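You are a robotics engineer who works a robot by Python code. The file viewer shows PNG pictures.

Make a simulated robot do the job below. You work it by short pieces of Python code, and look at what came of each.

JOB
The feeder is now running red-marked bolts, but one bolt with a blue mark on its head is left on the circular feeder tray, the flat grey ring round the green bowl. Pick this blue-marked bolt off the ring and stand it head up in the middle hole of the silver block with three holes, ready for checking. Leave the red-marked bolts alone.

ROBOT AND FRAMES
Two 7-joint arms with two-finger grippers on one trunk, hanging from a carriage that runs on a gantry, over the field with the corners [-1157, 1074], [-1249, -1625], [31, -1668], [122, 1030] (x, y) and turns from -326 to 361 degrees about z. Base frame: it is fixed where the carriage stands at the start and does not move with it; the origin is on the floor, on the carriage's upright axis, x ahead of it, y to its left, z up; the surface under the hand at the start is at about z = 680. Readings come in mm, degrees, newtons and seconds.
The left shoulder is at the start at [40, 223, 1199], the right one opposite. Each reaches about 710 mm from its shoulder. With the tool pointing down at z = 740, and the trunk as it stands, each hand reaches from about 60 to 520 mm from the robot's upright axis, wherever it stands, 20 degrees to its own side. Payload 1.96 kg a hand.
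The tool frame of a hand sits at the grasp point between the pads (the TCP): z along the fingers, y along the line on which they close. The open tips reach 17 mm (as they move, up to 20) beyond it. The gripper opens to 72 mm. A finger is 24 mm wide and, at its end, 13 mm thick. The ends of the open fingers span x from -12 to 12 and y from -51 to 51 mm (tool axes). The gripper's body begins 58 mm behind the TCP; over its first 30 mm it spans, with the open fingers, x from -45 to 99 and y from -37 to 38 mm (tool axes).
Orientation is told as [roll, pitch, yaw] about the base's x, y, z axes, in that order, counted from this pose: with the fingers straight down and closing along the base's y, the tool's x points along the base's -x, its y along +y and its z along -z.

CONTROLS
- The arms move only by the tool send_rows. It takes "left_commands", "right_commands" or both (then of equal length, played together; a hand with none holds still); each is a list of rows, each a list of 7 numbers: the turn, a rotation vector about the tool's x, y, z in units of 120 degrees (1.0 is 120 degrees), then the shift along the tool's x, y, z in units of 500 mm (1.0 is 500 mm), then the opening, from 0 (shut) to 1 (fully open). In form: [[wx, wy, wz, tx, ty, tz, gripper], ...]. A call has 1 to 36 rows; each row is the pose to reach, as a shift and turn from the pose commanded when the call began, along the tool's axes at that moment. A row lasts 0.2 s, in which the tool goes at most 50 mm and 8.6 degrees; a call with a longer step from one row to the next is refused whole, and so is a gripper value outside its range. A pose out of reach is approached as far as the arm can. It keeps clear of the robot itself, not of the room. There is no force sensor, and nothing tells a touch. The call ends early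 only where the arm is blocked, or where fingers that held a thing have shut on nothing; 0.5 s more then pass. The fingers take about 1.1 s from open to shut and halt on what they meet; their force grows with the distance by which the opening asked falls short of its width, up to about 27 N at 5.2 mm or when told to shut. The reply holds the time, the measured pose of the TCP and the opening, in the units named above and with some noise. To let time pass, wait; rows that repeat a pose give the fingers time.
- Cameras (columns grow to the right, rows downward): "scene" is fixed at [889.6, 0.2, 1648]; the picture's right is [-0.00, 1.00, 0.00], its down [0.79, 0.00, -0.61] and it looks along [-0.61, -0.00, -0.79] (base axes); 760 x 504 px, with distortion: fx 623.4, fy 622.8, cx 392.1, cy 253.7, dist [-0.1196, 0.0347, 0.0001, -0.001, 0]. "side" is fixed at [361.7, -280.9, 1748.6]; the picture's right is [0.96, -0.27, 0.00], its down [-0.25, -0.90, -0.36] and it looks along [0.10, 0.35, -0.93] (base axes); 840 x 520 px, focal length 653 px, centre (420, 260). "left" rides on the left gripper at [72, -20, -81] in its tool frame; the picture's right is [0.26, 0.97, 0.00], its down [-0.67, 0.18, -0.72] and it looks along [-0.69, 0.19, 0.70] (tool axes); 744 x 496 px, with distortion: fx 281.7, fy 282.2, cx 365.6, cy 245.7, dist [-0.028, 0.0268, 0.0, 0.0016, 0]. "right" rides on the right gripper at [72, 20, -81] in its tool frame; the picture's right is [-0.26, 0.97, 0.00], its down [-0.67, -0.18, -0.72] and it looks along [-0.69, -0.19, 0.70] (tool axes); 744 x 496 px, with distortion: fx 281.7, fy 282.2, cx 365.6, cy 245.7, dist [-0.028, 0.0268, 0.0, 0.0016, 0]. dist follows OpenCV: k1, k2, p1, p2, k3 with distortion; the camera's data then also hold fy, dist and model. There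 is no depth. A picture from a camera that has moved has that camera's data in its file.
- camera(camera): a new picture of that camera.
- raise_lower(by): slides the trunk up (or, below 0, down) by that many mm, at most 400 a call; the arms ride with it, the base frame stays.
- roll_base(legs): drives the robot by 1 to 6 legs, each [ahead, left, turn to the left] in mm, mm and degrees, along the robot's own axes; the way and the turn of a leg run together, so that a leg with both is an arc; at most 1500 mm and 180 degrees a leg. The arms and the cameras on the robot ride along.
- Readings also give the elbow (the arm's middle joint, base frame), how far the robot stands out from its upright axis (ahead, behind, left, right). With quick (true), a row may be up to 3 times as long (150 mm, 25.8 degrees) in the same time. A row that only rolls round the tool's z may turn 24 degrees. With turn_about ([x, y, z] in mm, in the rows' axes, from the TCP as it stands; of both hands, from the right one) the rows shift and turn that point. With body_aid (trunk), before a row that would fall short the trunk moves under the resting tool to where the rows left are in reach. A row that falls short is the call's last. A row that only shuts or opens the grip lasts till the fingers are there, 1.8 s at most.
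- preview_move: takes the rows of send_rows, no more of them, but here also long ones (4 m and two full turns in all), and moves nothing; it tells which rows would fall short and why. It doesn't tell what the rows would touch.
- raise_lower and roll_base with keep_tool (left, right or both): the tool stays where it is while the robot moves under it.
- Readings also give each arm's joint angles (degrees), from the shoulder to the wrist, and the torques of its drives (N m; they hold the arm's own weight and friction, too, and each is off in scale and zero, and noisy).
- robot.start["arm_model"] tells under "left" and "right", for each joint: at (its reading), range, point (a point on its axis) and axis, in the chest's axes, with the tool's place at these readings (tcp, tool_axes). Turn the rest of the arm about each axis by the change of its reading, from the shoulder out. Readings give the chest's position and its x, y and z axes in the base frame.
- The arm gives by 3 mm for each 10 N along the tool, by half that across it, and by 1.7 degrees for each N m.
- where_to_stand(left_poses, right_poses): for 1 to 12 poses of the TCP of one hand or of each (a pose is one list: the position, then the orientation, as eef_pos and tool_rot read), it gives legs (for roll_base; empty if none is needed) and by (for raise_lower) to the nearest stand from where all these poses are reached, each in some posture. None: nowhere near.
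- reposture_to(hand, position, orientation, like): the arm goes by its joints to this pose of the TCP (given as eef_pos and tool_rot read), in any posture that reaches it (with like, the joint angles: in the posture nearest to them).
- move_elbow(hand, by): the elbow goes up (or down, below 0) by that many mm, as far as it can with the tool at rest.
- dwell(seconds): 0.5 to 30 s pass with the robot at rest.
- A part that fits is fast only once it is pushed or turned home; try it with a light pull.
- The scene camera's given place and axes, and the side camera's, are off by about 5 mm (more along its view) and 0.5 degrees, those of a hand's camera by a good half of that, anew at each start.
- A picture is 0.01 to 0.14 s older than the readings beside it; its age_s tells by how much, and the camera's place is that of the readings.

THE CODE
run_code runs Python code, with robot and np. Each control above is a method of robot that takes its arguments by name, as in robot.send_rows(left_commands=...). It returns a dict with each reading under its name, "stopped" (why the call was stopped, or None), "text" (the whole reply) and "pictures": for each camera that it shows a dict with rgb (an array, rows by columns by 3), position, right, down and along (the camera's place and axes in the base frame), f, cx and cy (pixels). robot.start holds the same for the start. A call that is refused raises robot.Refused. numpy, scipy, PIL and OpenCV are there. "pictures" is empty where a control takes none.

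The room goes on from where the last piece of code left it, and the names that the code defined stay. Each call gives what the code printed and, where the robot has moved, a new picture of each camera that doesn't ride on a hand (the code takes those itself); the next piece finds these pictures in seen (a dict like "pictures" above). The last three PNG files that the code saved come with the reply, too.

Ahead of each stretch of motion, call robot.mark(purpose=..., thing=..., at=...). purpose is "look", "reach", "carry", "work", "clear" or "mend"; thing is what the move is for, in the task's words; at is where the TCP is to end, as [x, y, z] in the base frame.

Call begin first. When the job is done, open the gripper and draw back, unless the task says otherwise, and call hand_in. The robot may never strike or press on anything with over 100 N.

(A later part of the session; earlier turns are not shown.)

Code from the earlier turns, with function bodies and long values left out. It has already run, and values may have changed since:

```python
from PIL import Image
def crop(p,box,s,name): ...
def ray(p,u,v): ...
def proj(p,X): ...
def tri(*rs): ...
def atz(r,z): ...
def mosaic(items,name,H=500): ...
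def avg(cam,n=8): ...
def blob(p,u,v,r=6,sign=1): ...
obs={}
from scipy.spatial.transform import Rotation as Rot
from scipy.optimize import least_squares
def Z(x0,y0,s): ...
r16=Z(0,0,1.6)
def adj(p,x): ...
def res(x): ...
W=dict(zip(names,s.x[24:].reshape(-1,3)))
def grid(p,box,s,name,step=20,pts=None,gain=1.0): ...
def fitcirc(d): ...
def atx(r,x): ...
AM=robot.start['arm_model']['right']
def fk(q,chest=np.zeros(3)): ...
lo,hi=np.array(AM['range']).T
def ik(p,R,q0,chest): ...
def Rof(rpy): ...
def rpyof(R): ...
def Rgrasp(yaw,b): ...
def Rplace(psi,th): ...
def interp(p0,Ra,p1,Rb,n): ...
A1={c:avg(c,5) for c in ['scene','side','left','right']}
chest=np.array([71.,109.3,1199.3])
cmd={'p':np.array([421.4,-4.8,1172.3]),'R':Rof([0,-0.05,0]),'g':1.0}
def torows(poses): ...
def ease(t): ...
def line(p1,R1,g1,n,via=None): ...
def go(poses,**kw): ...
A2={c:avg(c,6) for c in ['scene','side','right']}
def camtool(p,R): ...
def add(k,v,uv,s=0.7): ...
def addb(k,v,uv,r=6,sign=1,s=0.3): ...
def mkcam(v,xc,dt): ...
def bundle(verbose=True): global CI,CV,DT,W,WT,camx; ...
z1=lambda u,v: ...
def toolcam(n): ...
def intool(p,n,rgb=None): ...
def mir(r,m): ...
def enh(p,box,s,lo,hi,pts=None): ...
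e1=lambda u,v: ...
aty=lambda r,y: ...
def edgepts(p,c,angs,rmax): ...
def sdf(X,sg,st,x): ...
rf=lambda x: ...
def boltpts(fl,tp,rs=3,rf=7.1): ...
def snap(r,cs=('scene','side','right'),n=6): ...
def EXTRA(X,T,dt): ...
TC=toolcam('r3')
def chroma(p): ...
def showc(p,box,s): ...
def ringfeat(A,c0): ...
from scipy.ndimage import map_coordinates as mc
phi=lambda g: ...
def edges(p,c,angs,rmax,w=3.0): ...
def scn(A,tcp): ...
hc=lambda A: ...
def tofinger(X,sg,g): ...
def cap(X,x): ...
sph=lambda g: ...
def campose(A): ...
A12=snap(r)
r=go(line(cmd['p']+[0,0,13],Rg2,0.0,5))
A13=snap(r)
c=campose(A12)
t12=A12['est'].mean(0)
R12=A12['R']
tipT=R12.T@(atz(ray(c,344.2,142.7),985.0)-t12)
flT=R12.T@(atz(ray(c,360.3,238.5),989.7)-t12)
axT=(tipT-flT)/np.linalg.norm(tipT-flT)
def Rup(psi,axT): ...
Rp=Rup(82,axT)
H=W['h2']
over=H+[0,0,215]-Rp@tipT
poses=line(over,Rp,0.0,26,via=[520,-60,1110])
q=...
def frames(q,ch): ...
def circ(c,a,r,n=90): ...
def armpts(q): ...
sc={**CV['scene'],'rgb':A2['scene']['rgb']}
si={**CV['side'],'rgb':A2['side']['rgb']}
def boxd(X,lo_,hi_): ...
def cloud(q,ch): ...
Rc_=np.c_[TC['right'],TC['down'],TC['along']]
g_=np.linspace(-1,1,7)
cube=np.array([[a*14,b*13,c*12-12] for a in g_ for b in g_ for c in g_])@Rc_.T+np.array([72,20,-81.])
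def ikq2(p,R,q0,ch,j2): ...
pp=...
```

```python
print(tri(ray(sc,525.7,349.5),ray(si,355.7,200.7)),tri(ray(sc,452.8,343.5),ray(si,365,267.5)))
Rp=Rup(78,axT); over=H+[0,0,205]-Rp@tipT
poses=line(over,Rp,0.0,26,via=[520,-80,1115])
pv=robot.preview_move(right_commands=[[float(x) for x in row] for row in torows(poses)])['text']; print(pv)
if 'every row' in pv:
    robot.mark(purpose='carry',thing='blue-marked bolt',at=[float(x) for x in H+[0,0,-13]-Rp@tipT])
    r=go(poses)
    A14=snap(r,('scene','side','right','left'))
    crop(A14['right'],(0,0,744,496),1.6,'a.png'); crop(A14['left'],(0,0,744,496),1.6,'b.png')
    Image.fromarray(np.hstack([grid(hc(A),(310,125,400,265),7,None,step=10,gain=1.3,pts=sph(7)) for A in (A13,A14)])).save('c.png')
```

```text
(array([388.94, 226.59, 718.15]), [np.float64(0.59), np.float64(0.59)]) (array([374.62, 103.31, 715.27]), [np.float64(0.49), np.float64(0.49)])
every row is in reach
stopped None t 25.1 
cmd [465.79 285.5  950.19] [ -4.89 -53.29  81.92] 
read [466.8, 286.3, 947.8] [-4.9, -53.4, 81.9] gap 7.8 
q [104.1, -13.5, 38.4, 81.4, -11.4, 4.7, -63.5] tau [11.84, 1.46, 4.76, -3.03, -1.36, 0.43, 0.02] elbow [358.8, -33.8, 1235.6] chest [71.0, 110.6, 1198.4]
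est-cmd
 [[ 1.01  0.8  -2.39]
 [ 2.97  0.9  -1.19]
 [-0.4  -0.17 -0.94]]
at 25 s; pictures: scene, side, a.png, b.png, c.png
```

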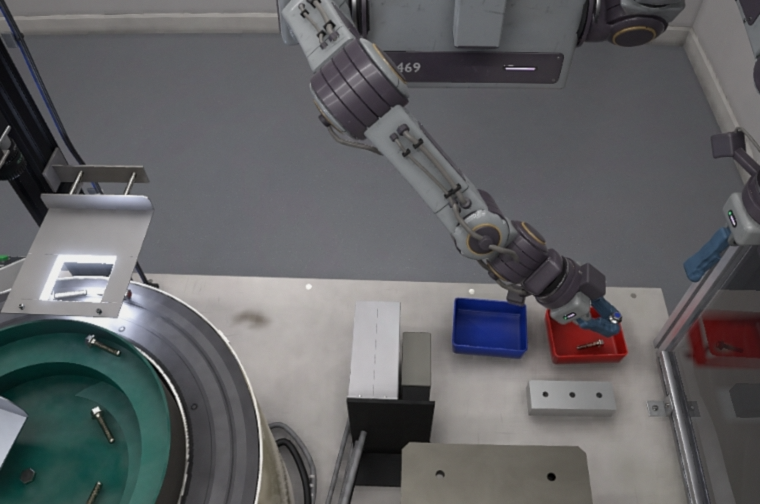

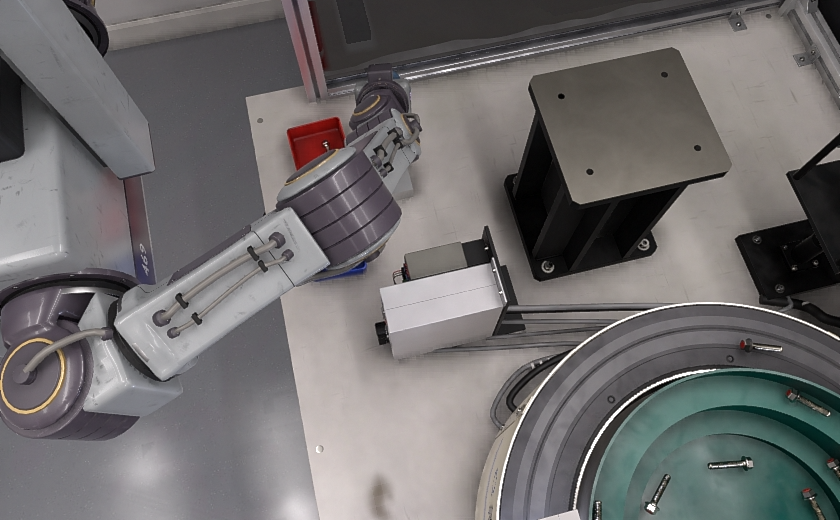

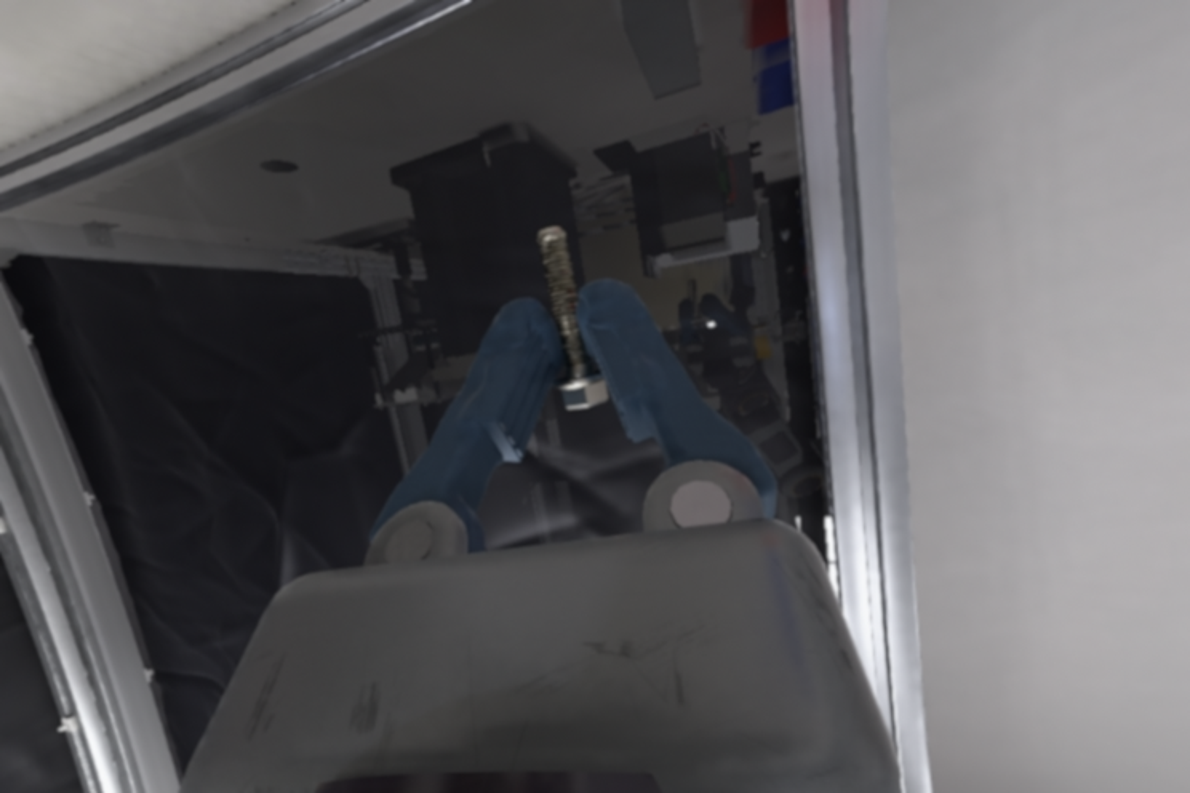

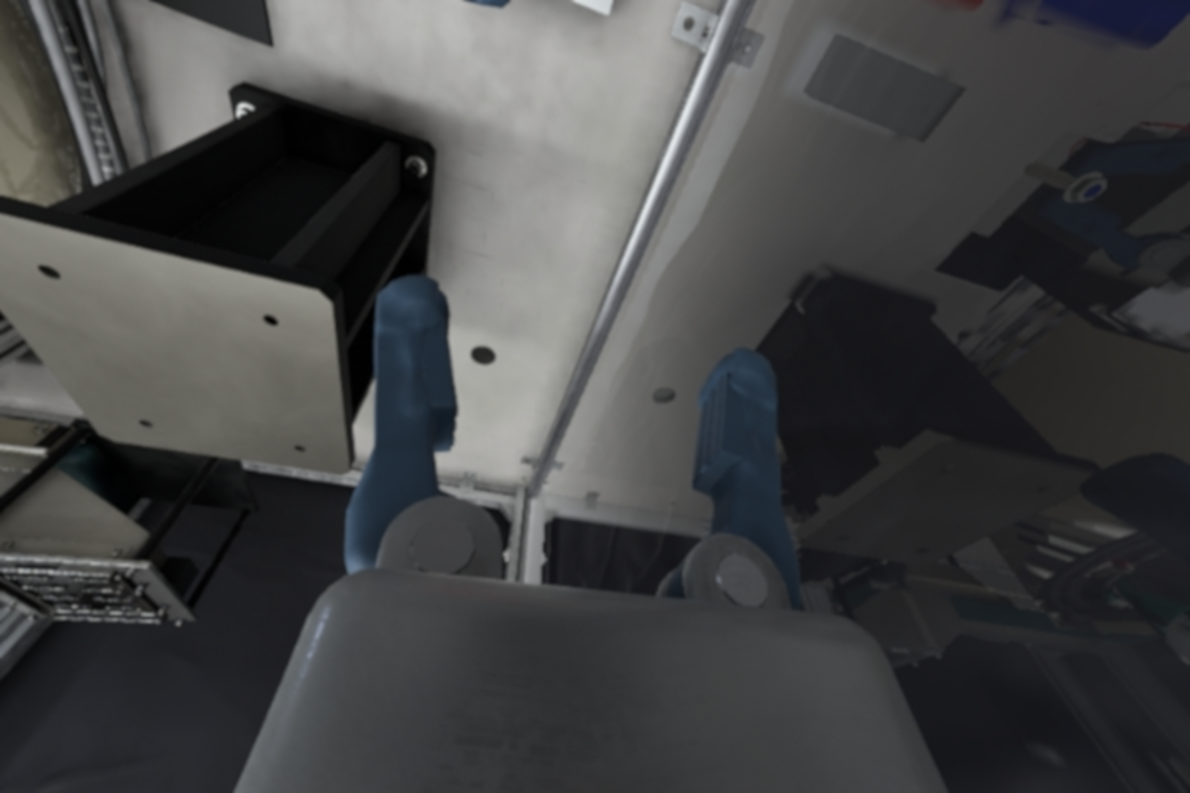

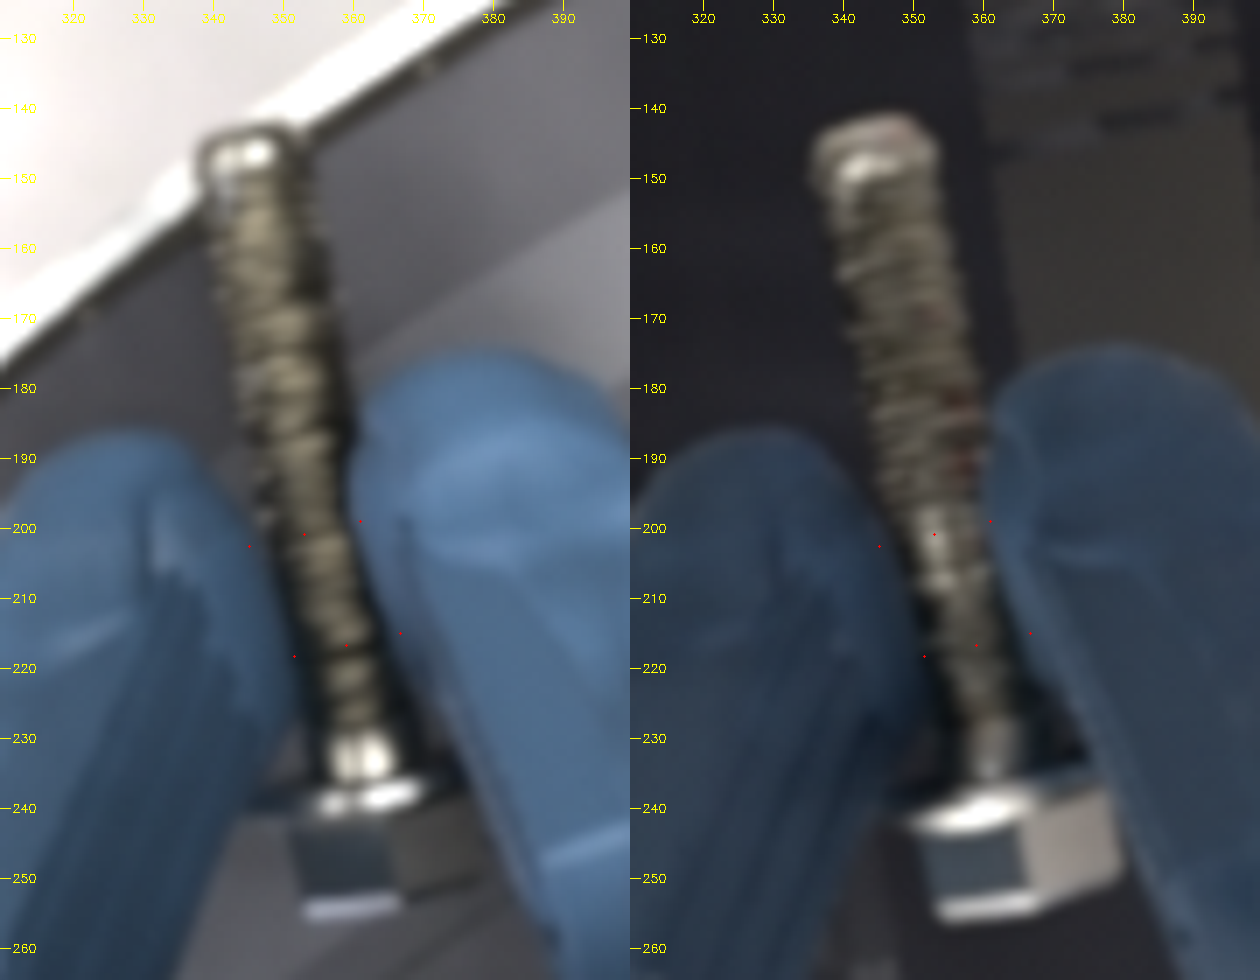

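```python
robot.mark(purpose='carry',thing='blue-marked bolt',at=[float(x) for x in H+[0,0,-13]-Rp@tipT])
r=robot.raise_lower(by=-150); print(r['text'])
chest0=chest.copy(); chest=chest+[0,0,-150]; cmd['p']=cmd['p']+[0,0,-150]
A15=snap(r,('scene','side','right','left'))
crop(A15['right'],(0,0,744,496),1.6,'a.png'); crop(A15['left'],(0,0,744,496),1.6,'b.png')
grid(A15['scene'],(500,310,640,430),8,'c.png',10);
```

```text
clock: 27.6
left_eef_pos: [530.4, 352.2, 1011.7]
left_tool_rot: [0.0, 0.0, 0.0]
left_finger_gap: 72.1
left_joint angles: [149.7, 1.1, -2.8, 81.6, -1.2, -68.1, -1.8]
left_joint torques: [12.14, -0.66, -0.65, -4.41, -0.03, 0.18, 0.06]
left_elbow: [267.1, 341.2, 1258.8]
right_eef_pos: [466.0, 287.6, 797.8]
right_tool_rot: [-4.9, -53.2, 81.8]
right_finger_gap: 7.8
right_joint angles: [103.3, -12.8, 39.7, 81.2, -10.2, 4.5, -64.7]
right_joint torques: [11.83, 2.24, 4.52, -2.62, -1.55, 0.45, -0.07]
right_elbow: [362.4, -38.3, 1088.9]
trunk travel left (down, up): [-372.0, 468.0]
robot x, y, heading: [70.9, 107.3, 0.0]
stands out: [504.0, 94.0, 294.0, 284.0]
chest position: [71.9, 110.9, 1049.2]
chest axes: [[1.0, 0.0001, 0.0], [-0.0001, 1.0, 0.0], [0.0, 0.0, 1.0]]
est-cmd
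 [[ 0.21  2.1  -2.39]
 [ 0.55  0.97 -0.76]
 [ 0.09  0.49 -1.14]]
at 28 s; pictures: scene, side, a.png, b.png, c.png
```

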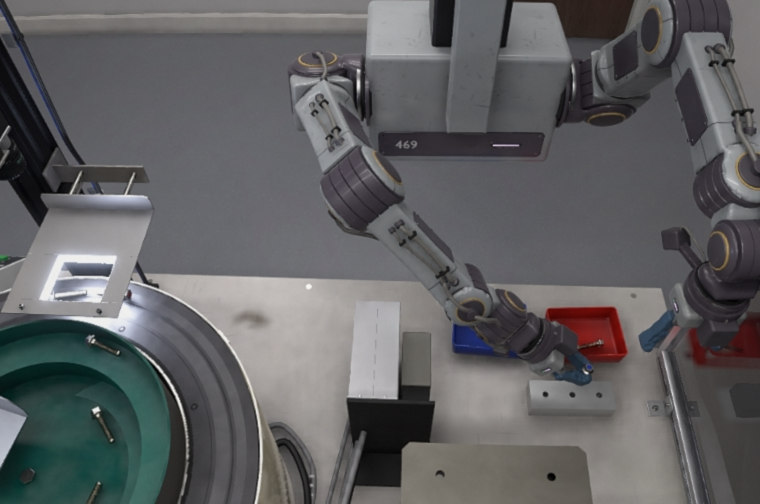

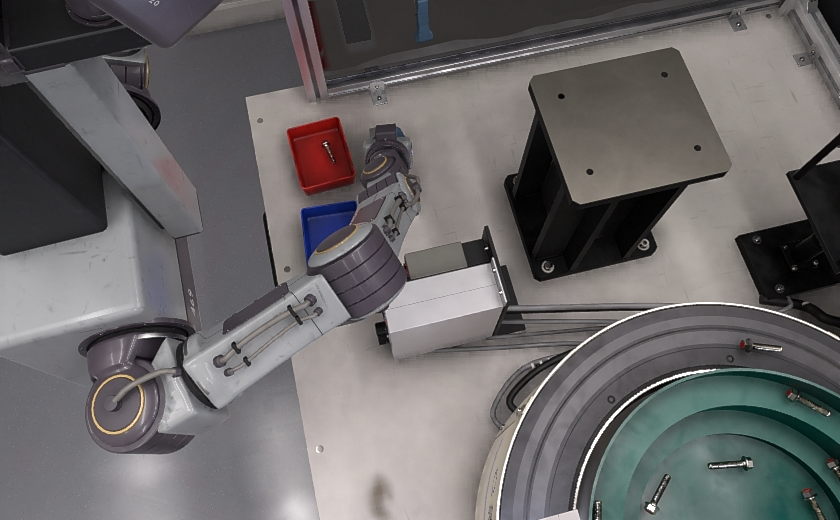

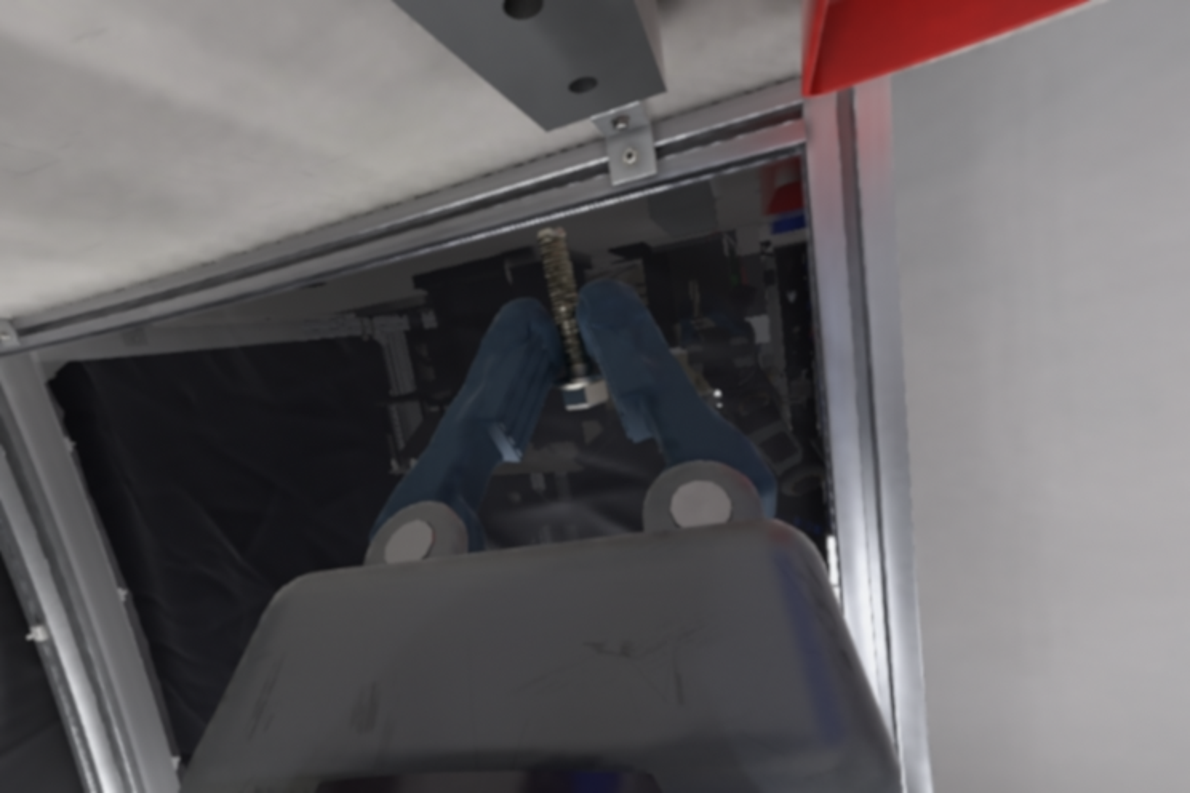

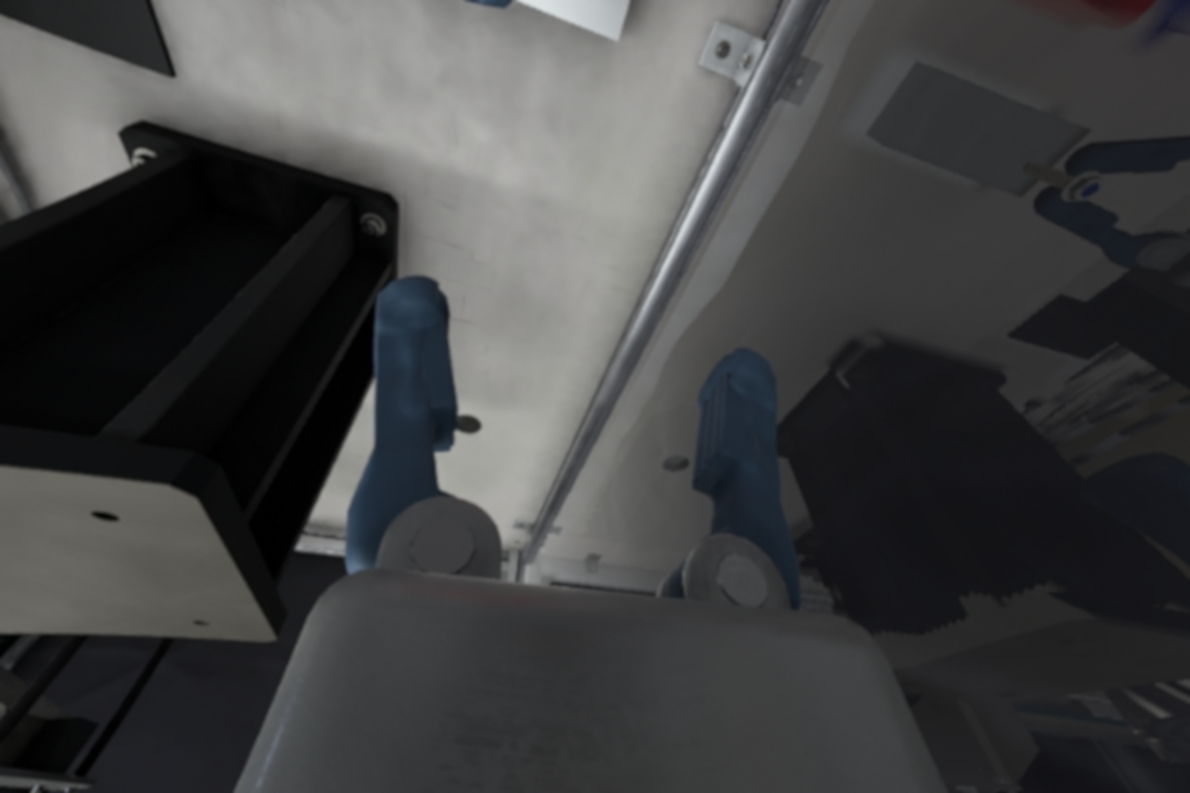

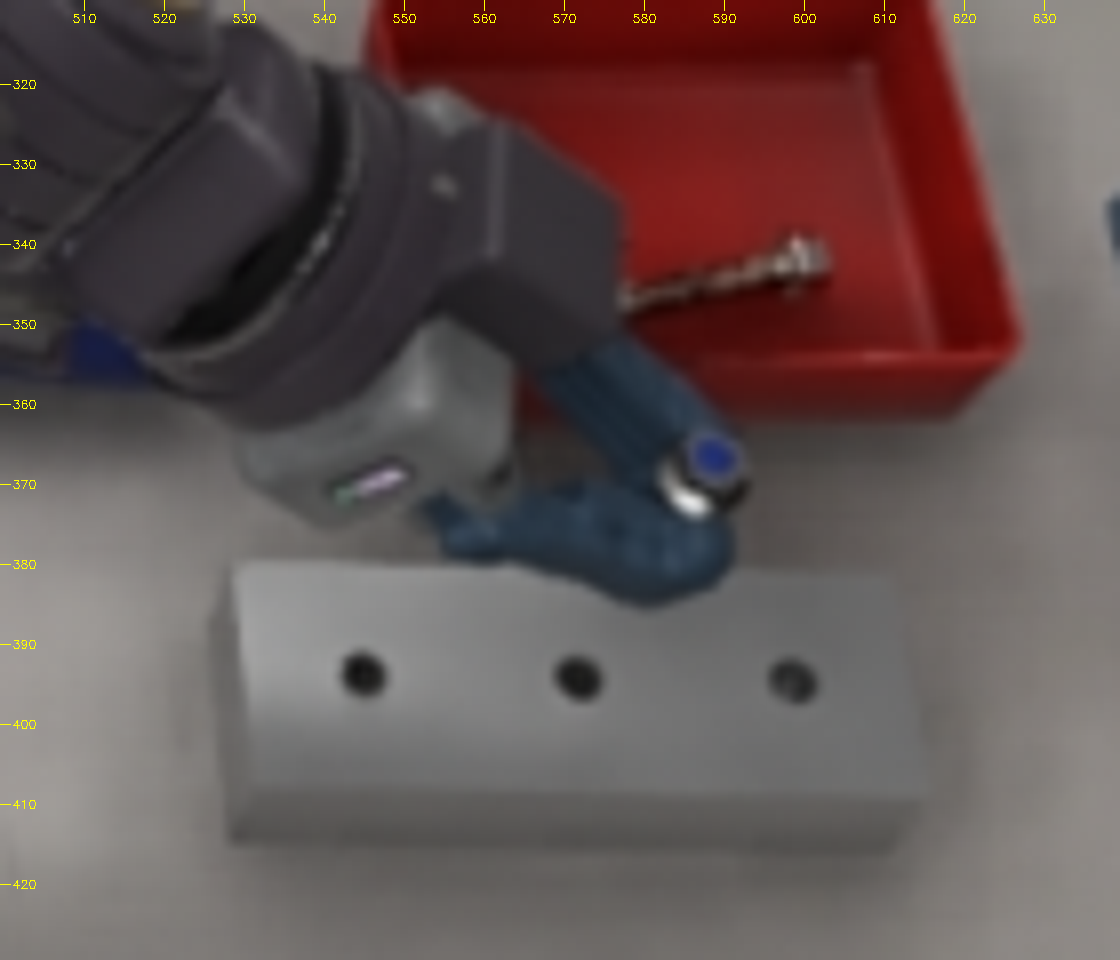

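```python
c=campose(A15)
holes=lambda:[(np.vstack([circ(W[k],np.array([0,0,1.]),4.7,40) for k in ('h1','h2','h3')]),(255,0,0)),(np.array([W['bk%d'%i] for i in (1,2,3,4)]),(0,255,0))]
grid(c,(290,0,430,100),10,'a.png',10,holes(),gain=1.8)
t15=A15['est'].mean(0); R15=A15['R']
print('tip',t15+R15@tipT,'fl',t15+R15@flT,H)
print(atz(ray(c,*r16(523,6)),710.2),atz(ray(c,*r16(582.5,85)),710.2))
print('mark pred',proj(CV['scene'],t15+R15@(flT-8*axT)),proj(CV['scene'],A14['est'].mean(0)+A14['R']@(flT-8*axT)))
def bluemark(p,u,v):
    w=p['rgb'][v-5:v+6,u-5:u+6]; d=np.clip(w[...,2]-w[...,1]-35,0,None); yy,xx=np.mgrid[v-5:v+6,u-5:u+6]; return np.array([(d*xx).sum(),(d*yy).sum()])/d.sum()
print(bluemark(A15['scene'],589,366),bluemark(A14['scene'],617,316))
Image.fromarray(np.hstack([grid(A['left'],(625,80,725,160),8,None,10,gain=2.5) for A in (A14,A15)])).save('b.png')
```

```text
tip [469.29 296.63 764.2 ] fl [469.3  296.69 805.82] [468.99 295.51 710.65]
[467.68 298.47 710.2 ] [469.3  343.25 710.2 ]
mark pred [[588.82 365.82]] [[617.45 314.1 ]]
[588.71 366.59] [616.93 314.55]
at 28 s; pictures: a.png, b.png
```

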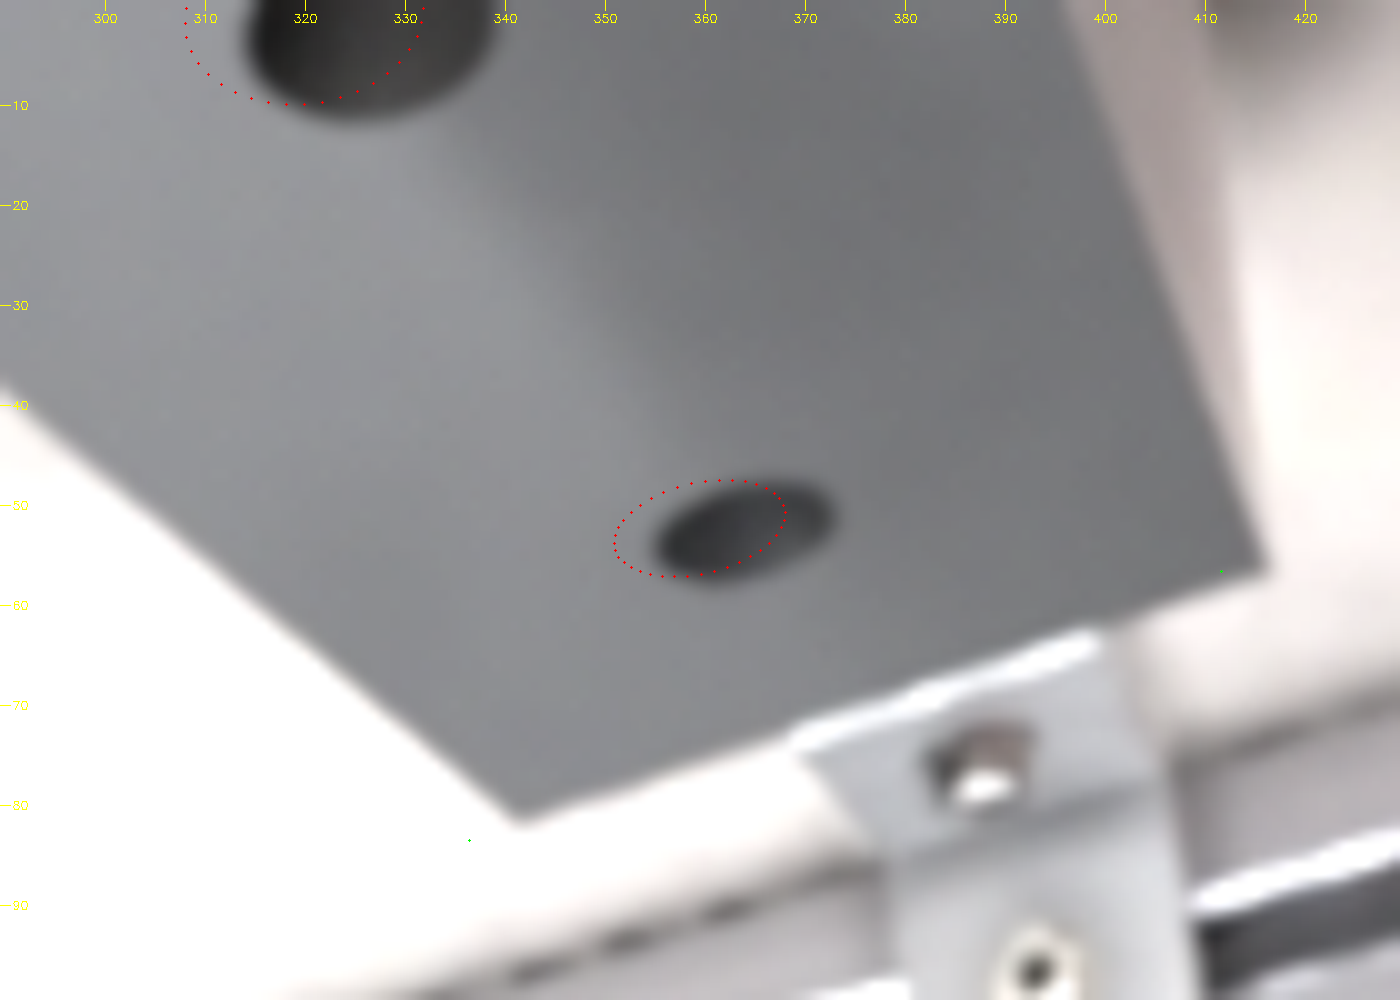

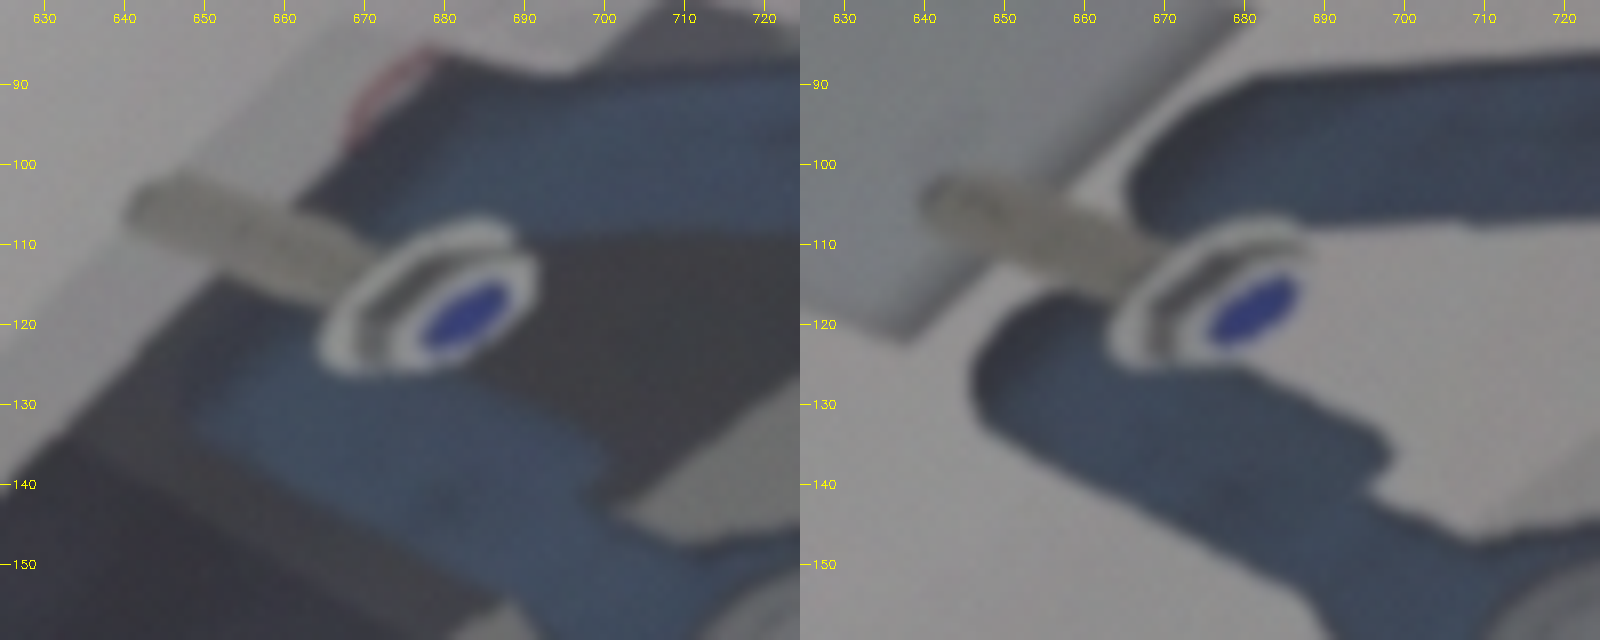

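```python
robot.mark(purpose='carry',thing='blue-marked bolt',at=[464,286.5,733])
r=go(line(cmd['p']+[-1.8,0.8,-46],Rp,0.0,5))
A16=snap(r,('scene','side','right','left'))
c=campose(A16)
grid(c,(200,20,440,200),6,'a.png',10,holes(),gain=1.6)
grid(A16['scene'],(500,320,640,430),8,'c.png',10);
X=cloud(r['right_joint angles'],chest); print(boxd(X,[432,12,680],[552,57,854]),boxd(X-[0,0,22],[432,12,680],[552,57,854]))
```

```text
stopped None t 29.2 
cmd [463.99 286.3  754.19] [ -4.89 -53.29  81.92] 
read [466.2, 289.8, 752.9] [-4.9, -53.5, 81.8] gap 7.8 
q [94.1, -14.0, 38.0, 74.4, -11.2, 4.4, -69.5] tau [11.91, 0.79, 4.86, -2.52, -1.49, 0.44, -0.06] elbow [361.8, -33.2, 1040.0] chest [72.9, 111.0, 1047.5]
est-cmd
 [[ 2.21  3.5  -1.29]
 [ 3.64  2.71 -0.8 ]
 [ 0.61  1.45  0.52]]
33.66191393342078 19.500114728163847
at 29 s; pictures: scene, side, a.png, c.png
```

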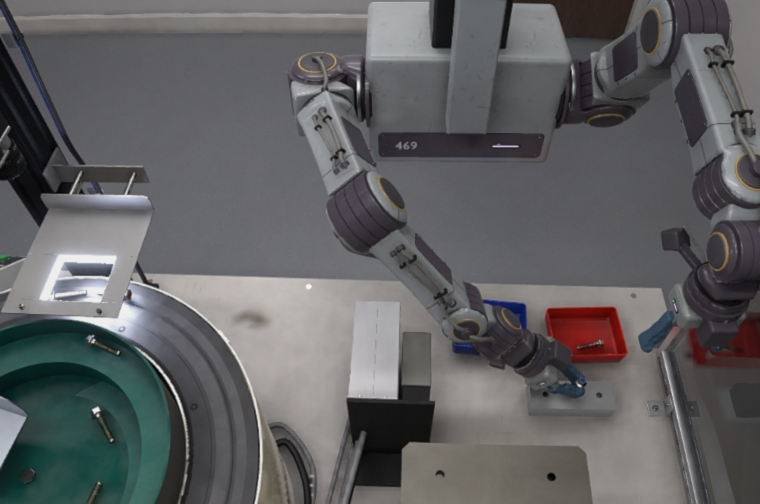

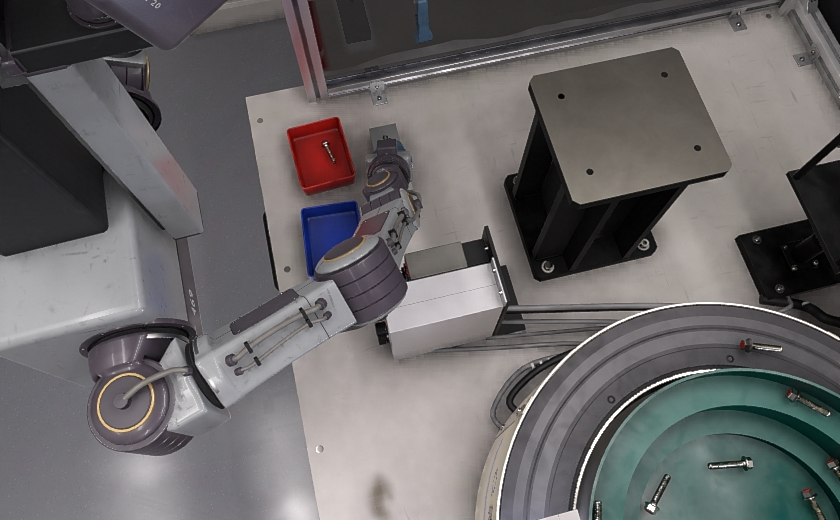

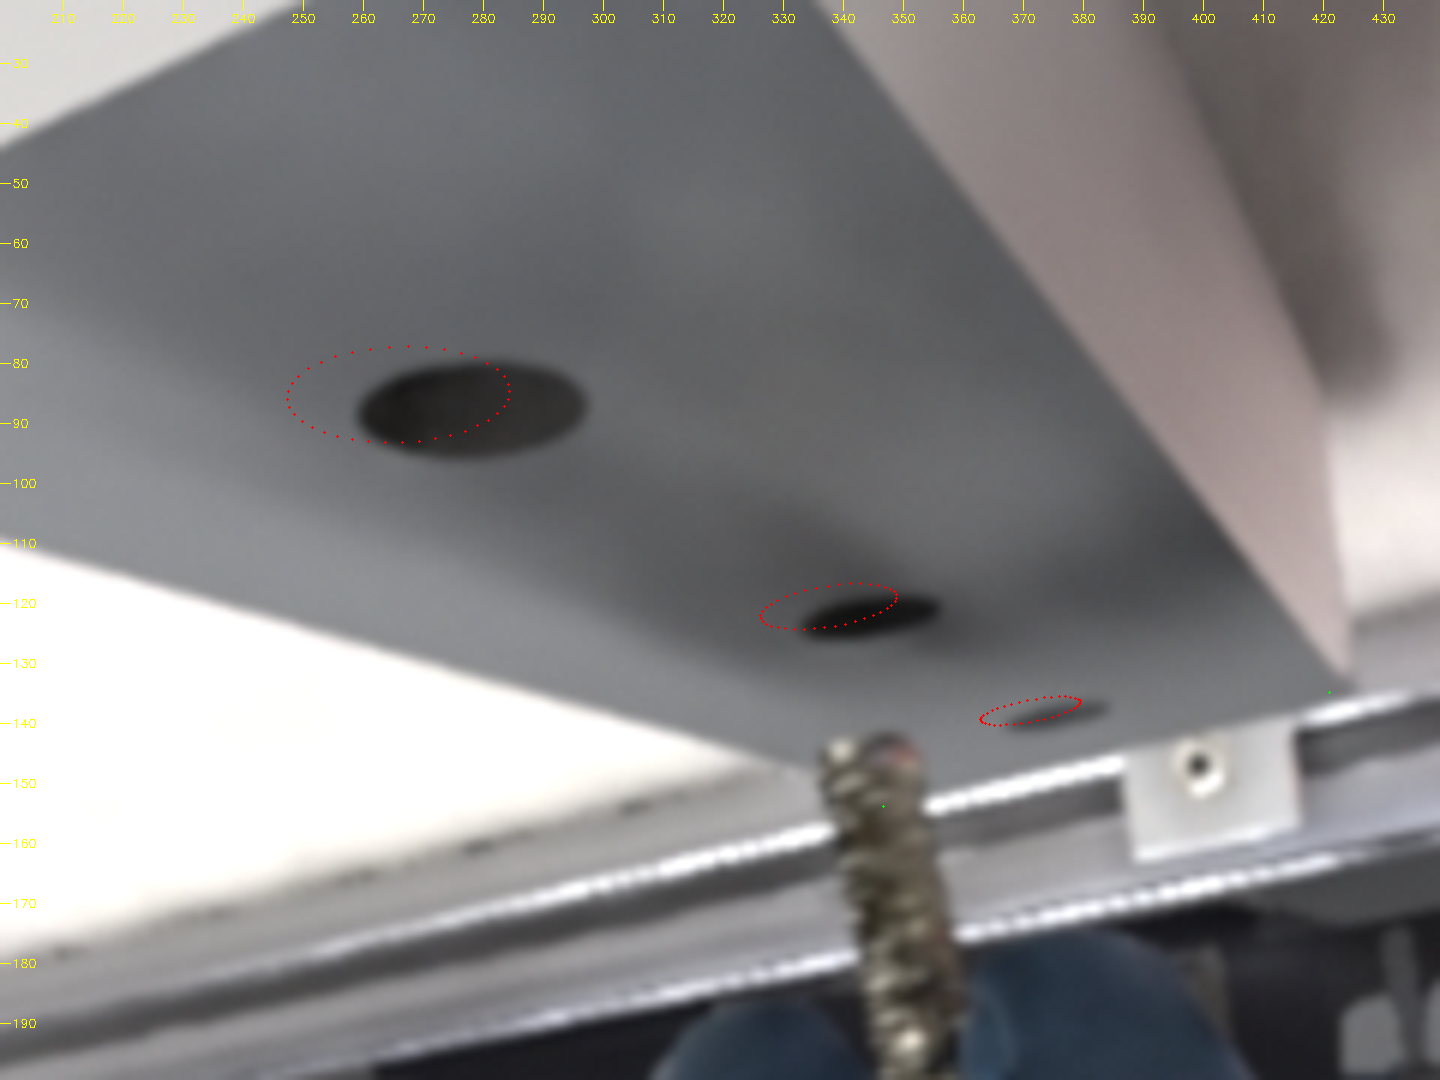

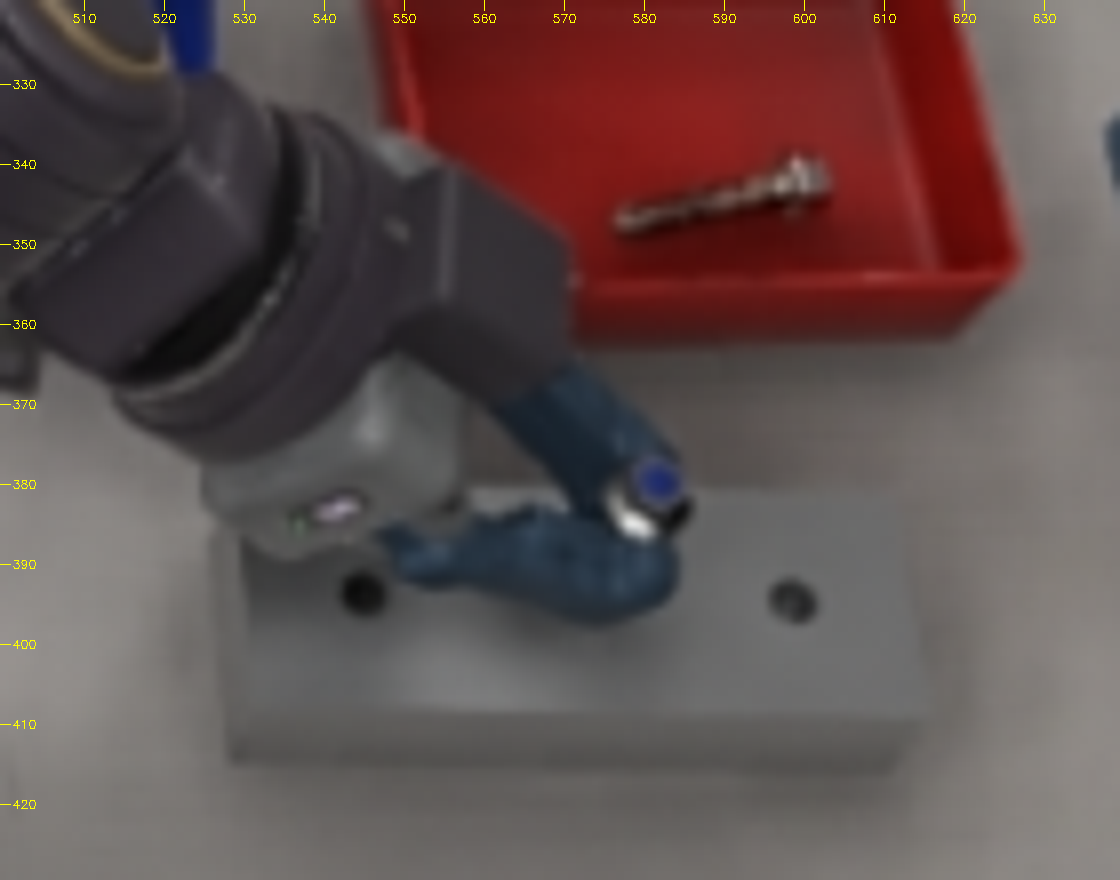

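```python
def holeedge(p,c0,k,R=5.0,skip=None):
    # edge points of a dark hole, searched radially in the block's plane
    g=p['rgb'].mean(2); lin=(g/255)**2.2; out=[]
    for a in np.linspace(0,2*np.pi,36,endpoint=False):
        e=np.array([np.cos(a),np.sin(a),0]); t_=np.array([-np.sin(a),np.cos(a),0])
        u0,u1,uc=proj(c0,np.array([W[k]+R*e,W[k]+R*e+0.1*t_,W[k]])); tt=(u1-u0)/np.linalg.norm(u1-u0); n=np.array([tt[1],-tt[0]])
        if n@(u0-uc)<0:n=-n
        s=np.arange(-2.6,3.01,0.1); P_=u0+np.outer(s,n)
        if P_[:,1].min()<0 or (skip and skip(u0)): continue
        v=mc(lin,[P_[:,1],P_[:,0]],order=1); lo_=v.min(); i0=v.argmin(); hi_=v[-1]
        j=i0+np.argmax(v[i0:]>(lo_+hi_)/2); out.append(P_[j]-0.05*n)
    return np.array(out)
hd=(W['h3']-W['h1']); hd[2]=0; hd/=np.linalg.norm(hd); print(np.linalg.norm(W['h3']-W['h1']))
H=W['h2'].copy(); W['h1']=H-45*hd; W['h3']=H+45*hd
def fitblock(A,cent,skip=None,sr=0.12):
    c=campose(A)
    s=least_squares(lambda x:np.r_[np.concatenate([proj(adj(c,np.r_[x,0,0,0]),W[k])[0]-uv for k,uv in cent.items()]),x*0.05],np.zeros(3)); x=np.r_[s.x,0,0,0,5.0]
    for it in range(2):
        c1=adj(c,x[:6]); E={k:holeedge(A['right'],c1,k,x[6],skip) for k in cent}
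        def rf(x):
            c1=adj(c,x[:6]); r=[]
            for k,pts in E.items():
                cc=proj(c1,circ(W[k],np.array([0,0,1.]),x[6],360)); tt=np.gradient(cc,axis=0); tt/=np.linalg.norm(tt,axis=1)[:,None]
                i=np.linalg.norm(pts[:,None]-cc,axis=2).argmin(1); d=pts-cc[i]; r+=list((d[:,0]*tt[i,1]-d[:,1]*tt[i,0])/0.3)
            return np.r_[r,x[3:5]/sr,x[5]/0.5]
        s=least_squares(rf,x,loss='soft_l1',diff_step=None); x=s.x
    t=A['est'].mean(0); Rr=Rot.from_rotvec(np.radians(x[3:6])).as_matrix()
    f=lambda T:c['position']+x[:3]+Rr@(t+A['R']@T-c['position'])
    print('x',x,'sd',np.sqrt(np.diag(np.linalg.inv(s.jac.T@s.jac))),'rms',np.std(s.fun)*0.3)
    print('tip-hole',f(tipT)-H,'fl-hole',f(flT)-H)
    return adj(c,x[:6]),f
c15,f15=fitblock(A15,{'h2':(326.5,2),'h3':(364,53)})
c16,f16=fitblock(A16,{'h1':(278.5,88),'h2':(344.7,122.4),'h3':(375.8,138.7)})
for A,f,uv in ((A15,f15,(589,366)),(A16,f16,(582,380))):
    m=f(flT-8*axT); b=bluemark(A['scene'],*uv)+proj(CV['scene'],H)[0]-obs['h2']['scene']; print('mark by scene',atz(ray(CV['scene'],*b),m[2])-H,'by hand cam',m-H)
grid(c16,(250,70,410,200),8,'a.png',10,[(np.vstack([circ(W[k],np.array([0,0,1.]),5,40) for k in ('h1','h2','h3')]),(255,0,0))]+[(np.vstack([circ(f16(tipT-axT*s),np.array([0,0,1.]),4,30) for s in (0,8,16)]),(0,255,0))],gain=1.6);
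```

```text
89.78271000663764
x [ 2.03 -2.04 -0.15 -0.   -0.    0.09  5.12] sd [0.46 0.36 0.58 0.11 0.12 0.11 0.03] rms 0.06660653841340072
tip-hole [ 2.15 -0.84 53.39] fl-hole [ 2.15 -0.77 95.01]
x [ 1.51 -2.86 -0.31 -0.13  0.03 -0.06  5.14] sd [0.46 0.32 0.34 0.09 0.11 0.13 0.03] rms 0.18270974038728147
tip-hole [2.01 0.5  7.91] fl-hole [ 2.01  0.45 49.52]
mark by scene [  1.49   0.95 103.01] by hand cam [  2.15  -0.76 103.01]
mark by scene [ 1.31  1.89 57.52] by hand cam [ 2.01  0.44 57.52]
at 29 s; pictures: a.png
```

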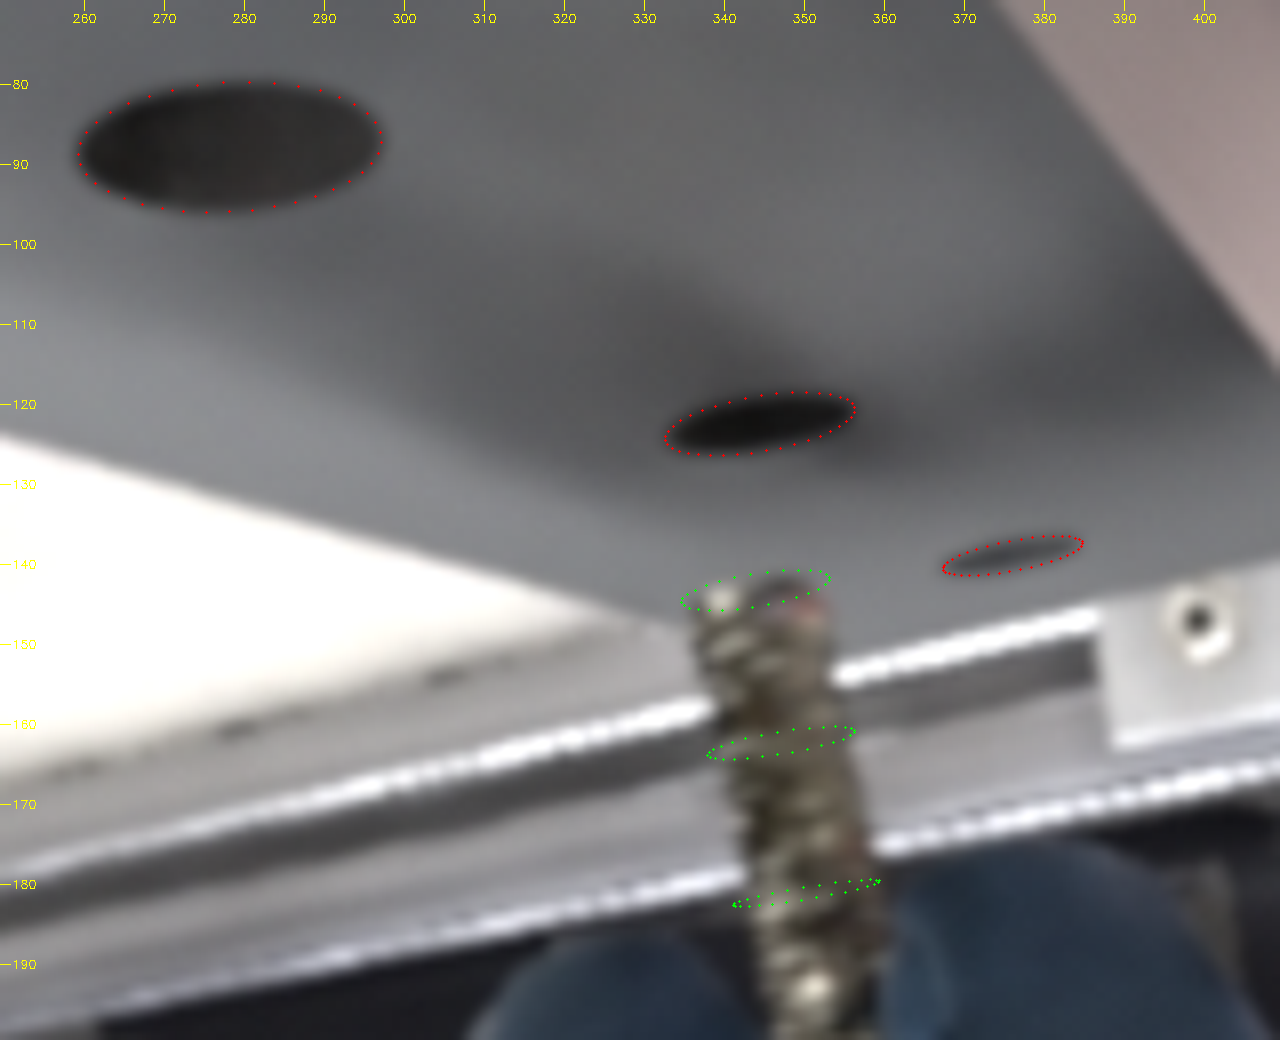

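```python
tipT=tipT-0.7*axT+0.25*np.array(TC['right'])
robot.mark(purpose='carry',thing='blue-marked bolt',at=[464,287.5,733])
r=go(line(cmd['p']+[-1.8,-0.9,-6.5],Rp,0.0,3))
A17=snap(r,('scene','right'))
def track(A,cprev,Aprev):
    c=campose(A); d=cprev['position']-campose(Aprev)['position']; c=adj(c,np.r_[d,0,0,0])
    cent={}
    for k,rr in (('h1',26),('h3',14)):
        u,v=proj(c,W[k])[0]; g=A['right']['rgb'].mean(2)
        cent[k]=(u,v)
    # refine on the near hole
    u,v=cent['h1']; u0,v0=int(u),int(v); w=g[v0-13:v0+14,u0-30:u0+31]; m=w<(w.min()+np.median(w))/2+3; yy,xx=np.nonzero(m); sh=np.array([xx.mean()+u0-30-u,yy.mean()+v0-13-v])
    return {'h1':np.array(cent['h1'])+sh,'h3':np.array(cent['h3'])+sh*0.45}
c17,f17=fitblock(A17,track(A17,c16,A16))
def markchk(A,f):
    m=f(flT-9*axT); u,v=proj(CV['scene'],m)[0]; b=bluemark(A['scene'],int(round(u)),int(round(v)))+proj(CV['scene'],H)[0]-obs['h2']['scene']; print('mark by scene',atz(ray(CV['scene'],*b),m[2])-H,'by hand cam',m-H)
markchk(A17,f17)
def showfit(c,f): grid(c,(250,90,410,220),8,'a.png',10,[(np.vstack([circ(W[k],np.array([0,0,1.]),5,40) for k in ('h1','h2','h3')]),(255,0,0))]+[(np.vstack([circ(f(tipT-axT*s),np.array([0,0,1.]),3.9,30) for s in (0,8,16)]),(0,255,0))],gain=1.6)
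showfit(c17,f17)
```

```text
stopped None t 30.1 
cmd [462.19 285.4  747.69] [ -4.89 -53.29  81.92] 
read [463.7, 288.3, 745.4] [-4.8, -53.3, 81.8] gap 7.8 
q [93.2, -14.1, 37.4, 74.1, -11.6, 4.9, -69.9] tau [11.77, 0.26, 4.54, -1.91, -1.61, 0.5, -0.06] elbow [362.1, -31.1, 1038.7] chest [72.8, 110.9, 1047.5]
est-cmd
 [[ 1.51  2.9  -2.29]
 [ 2.82  2.4  -1.1 ]
 [ 1.22  0.78  0.81]]
x [-0.65 -3.53  0.78 -0.38  0.05 -0.47  5.24] sd [1.31 0.94 0.75 0.18 0.12 0.31 0.08] rms 0.18792872187679507
tip-hole [-1.73 -2.09  2.36] fl-hole [-1.43 -1.92 43.24]
mark by scene [-0.26  1.01 52.24] by hand cam [-1.41 -1.87 52.24]
at 30 s; pictures: scene, side, a.png
```

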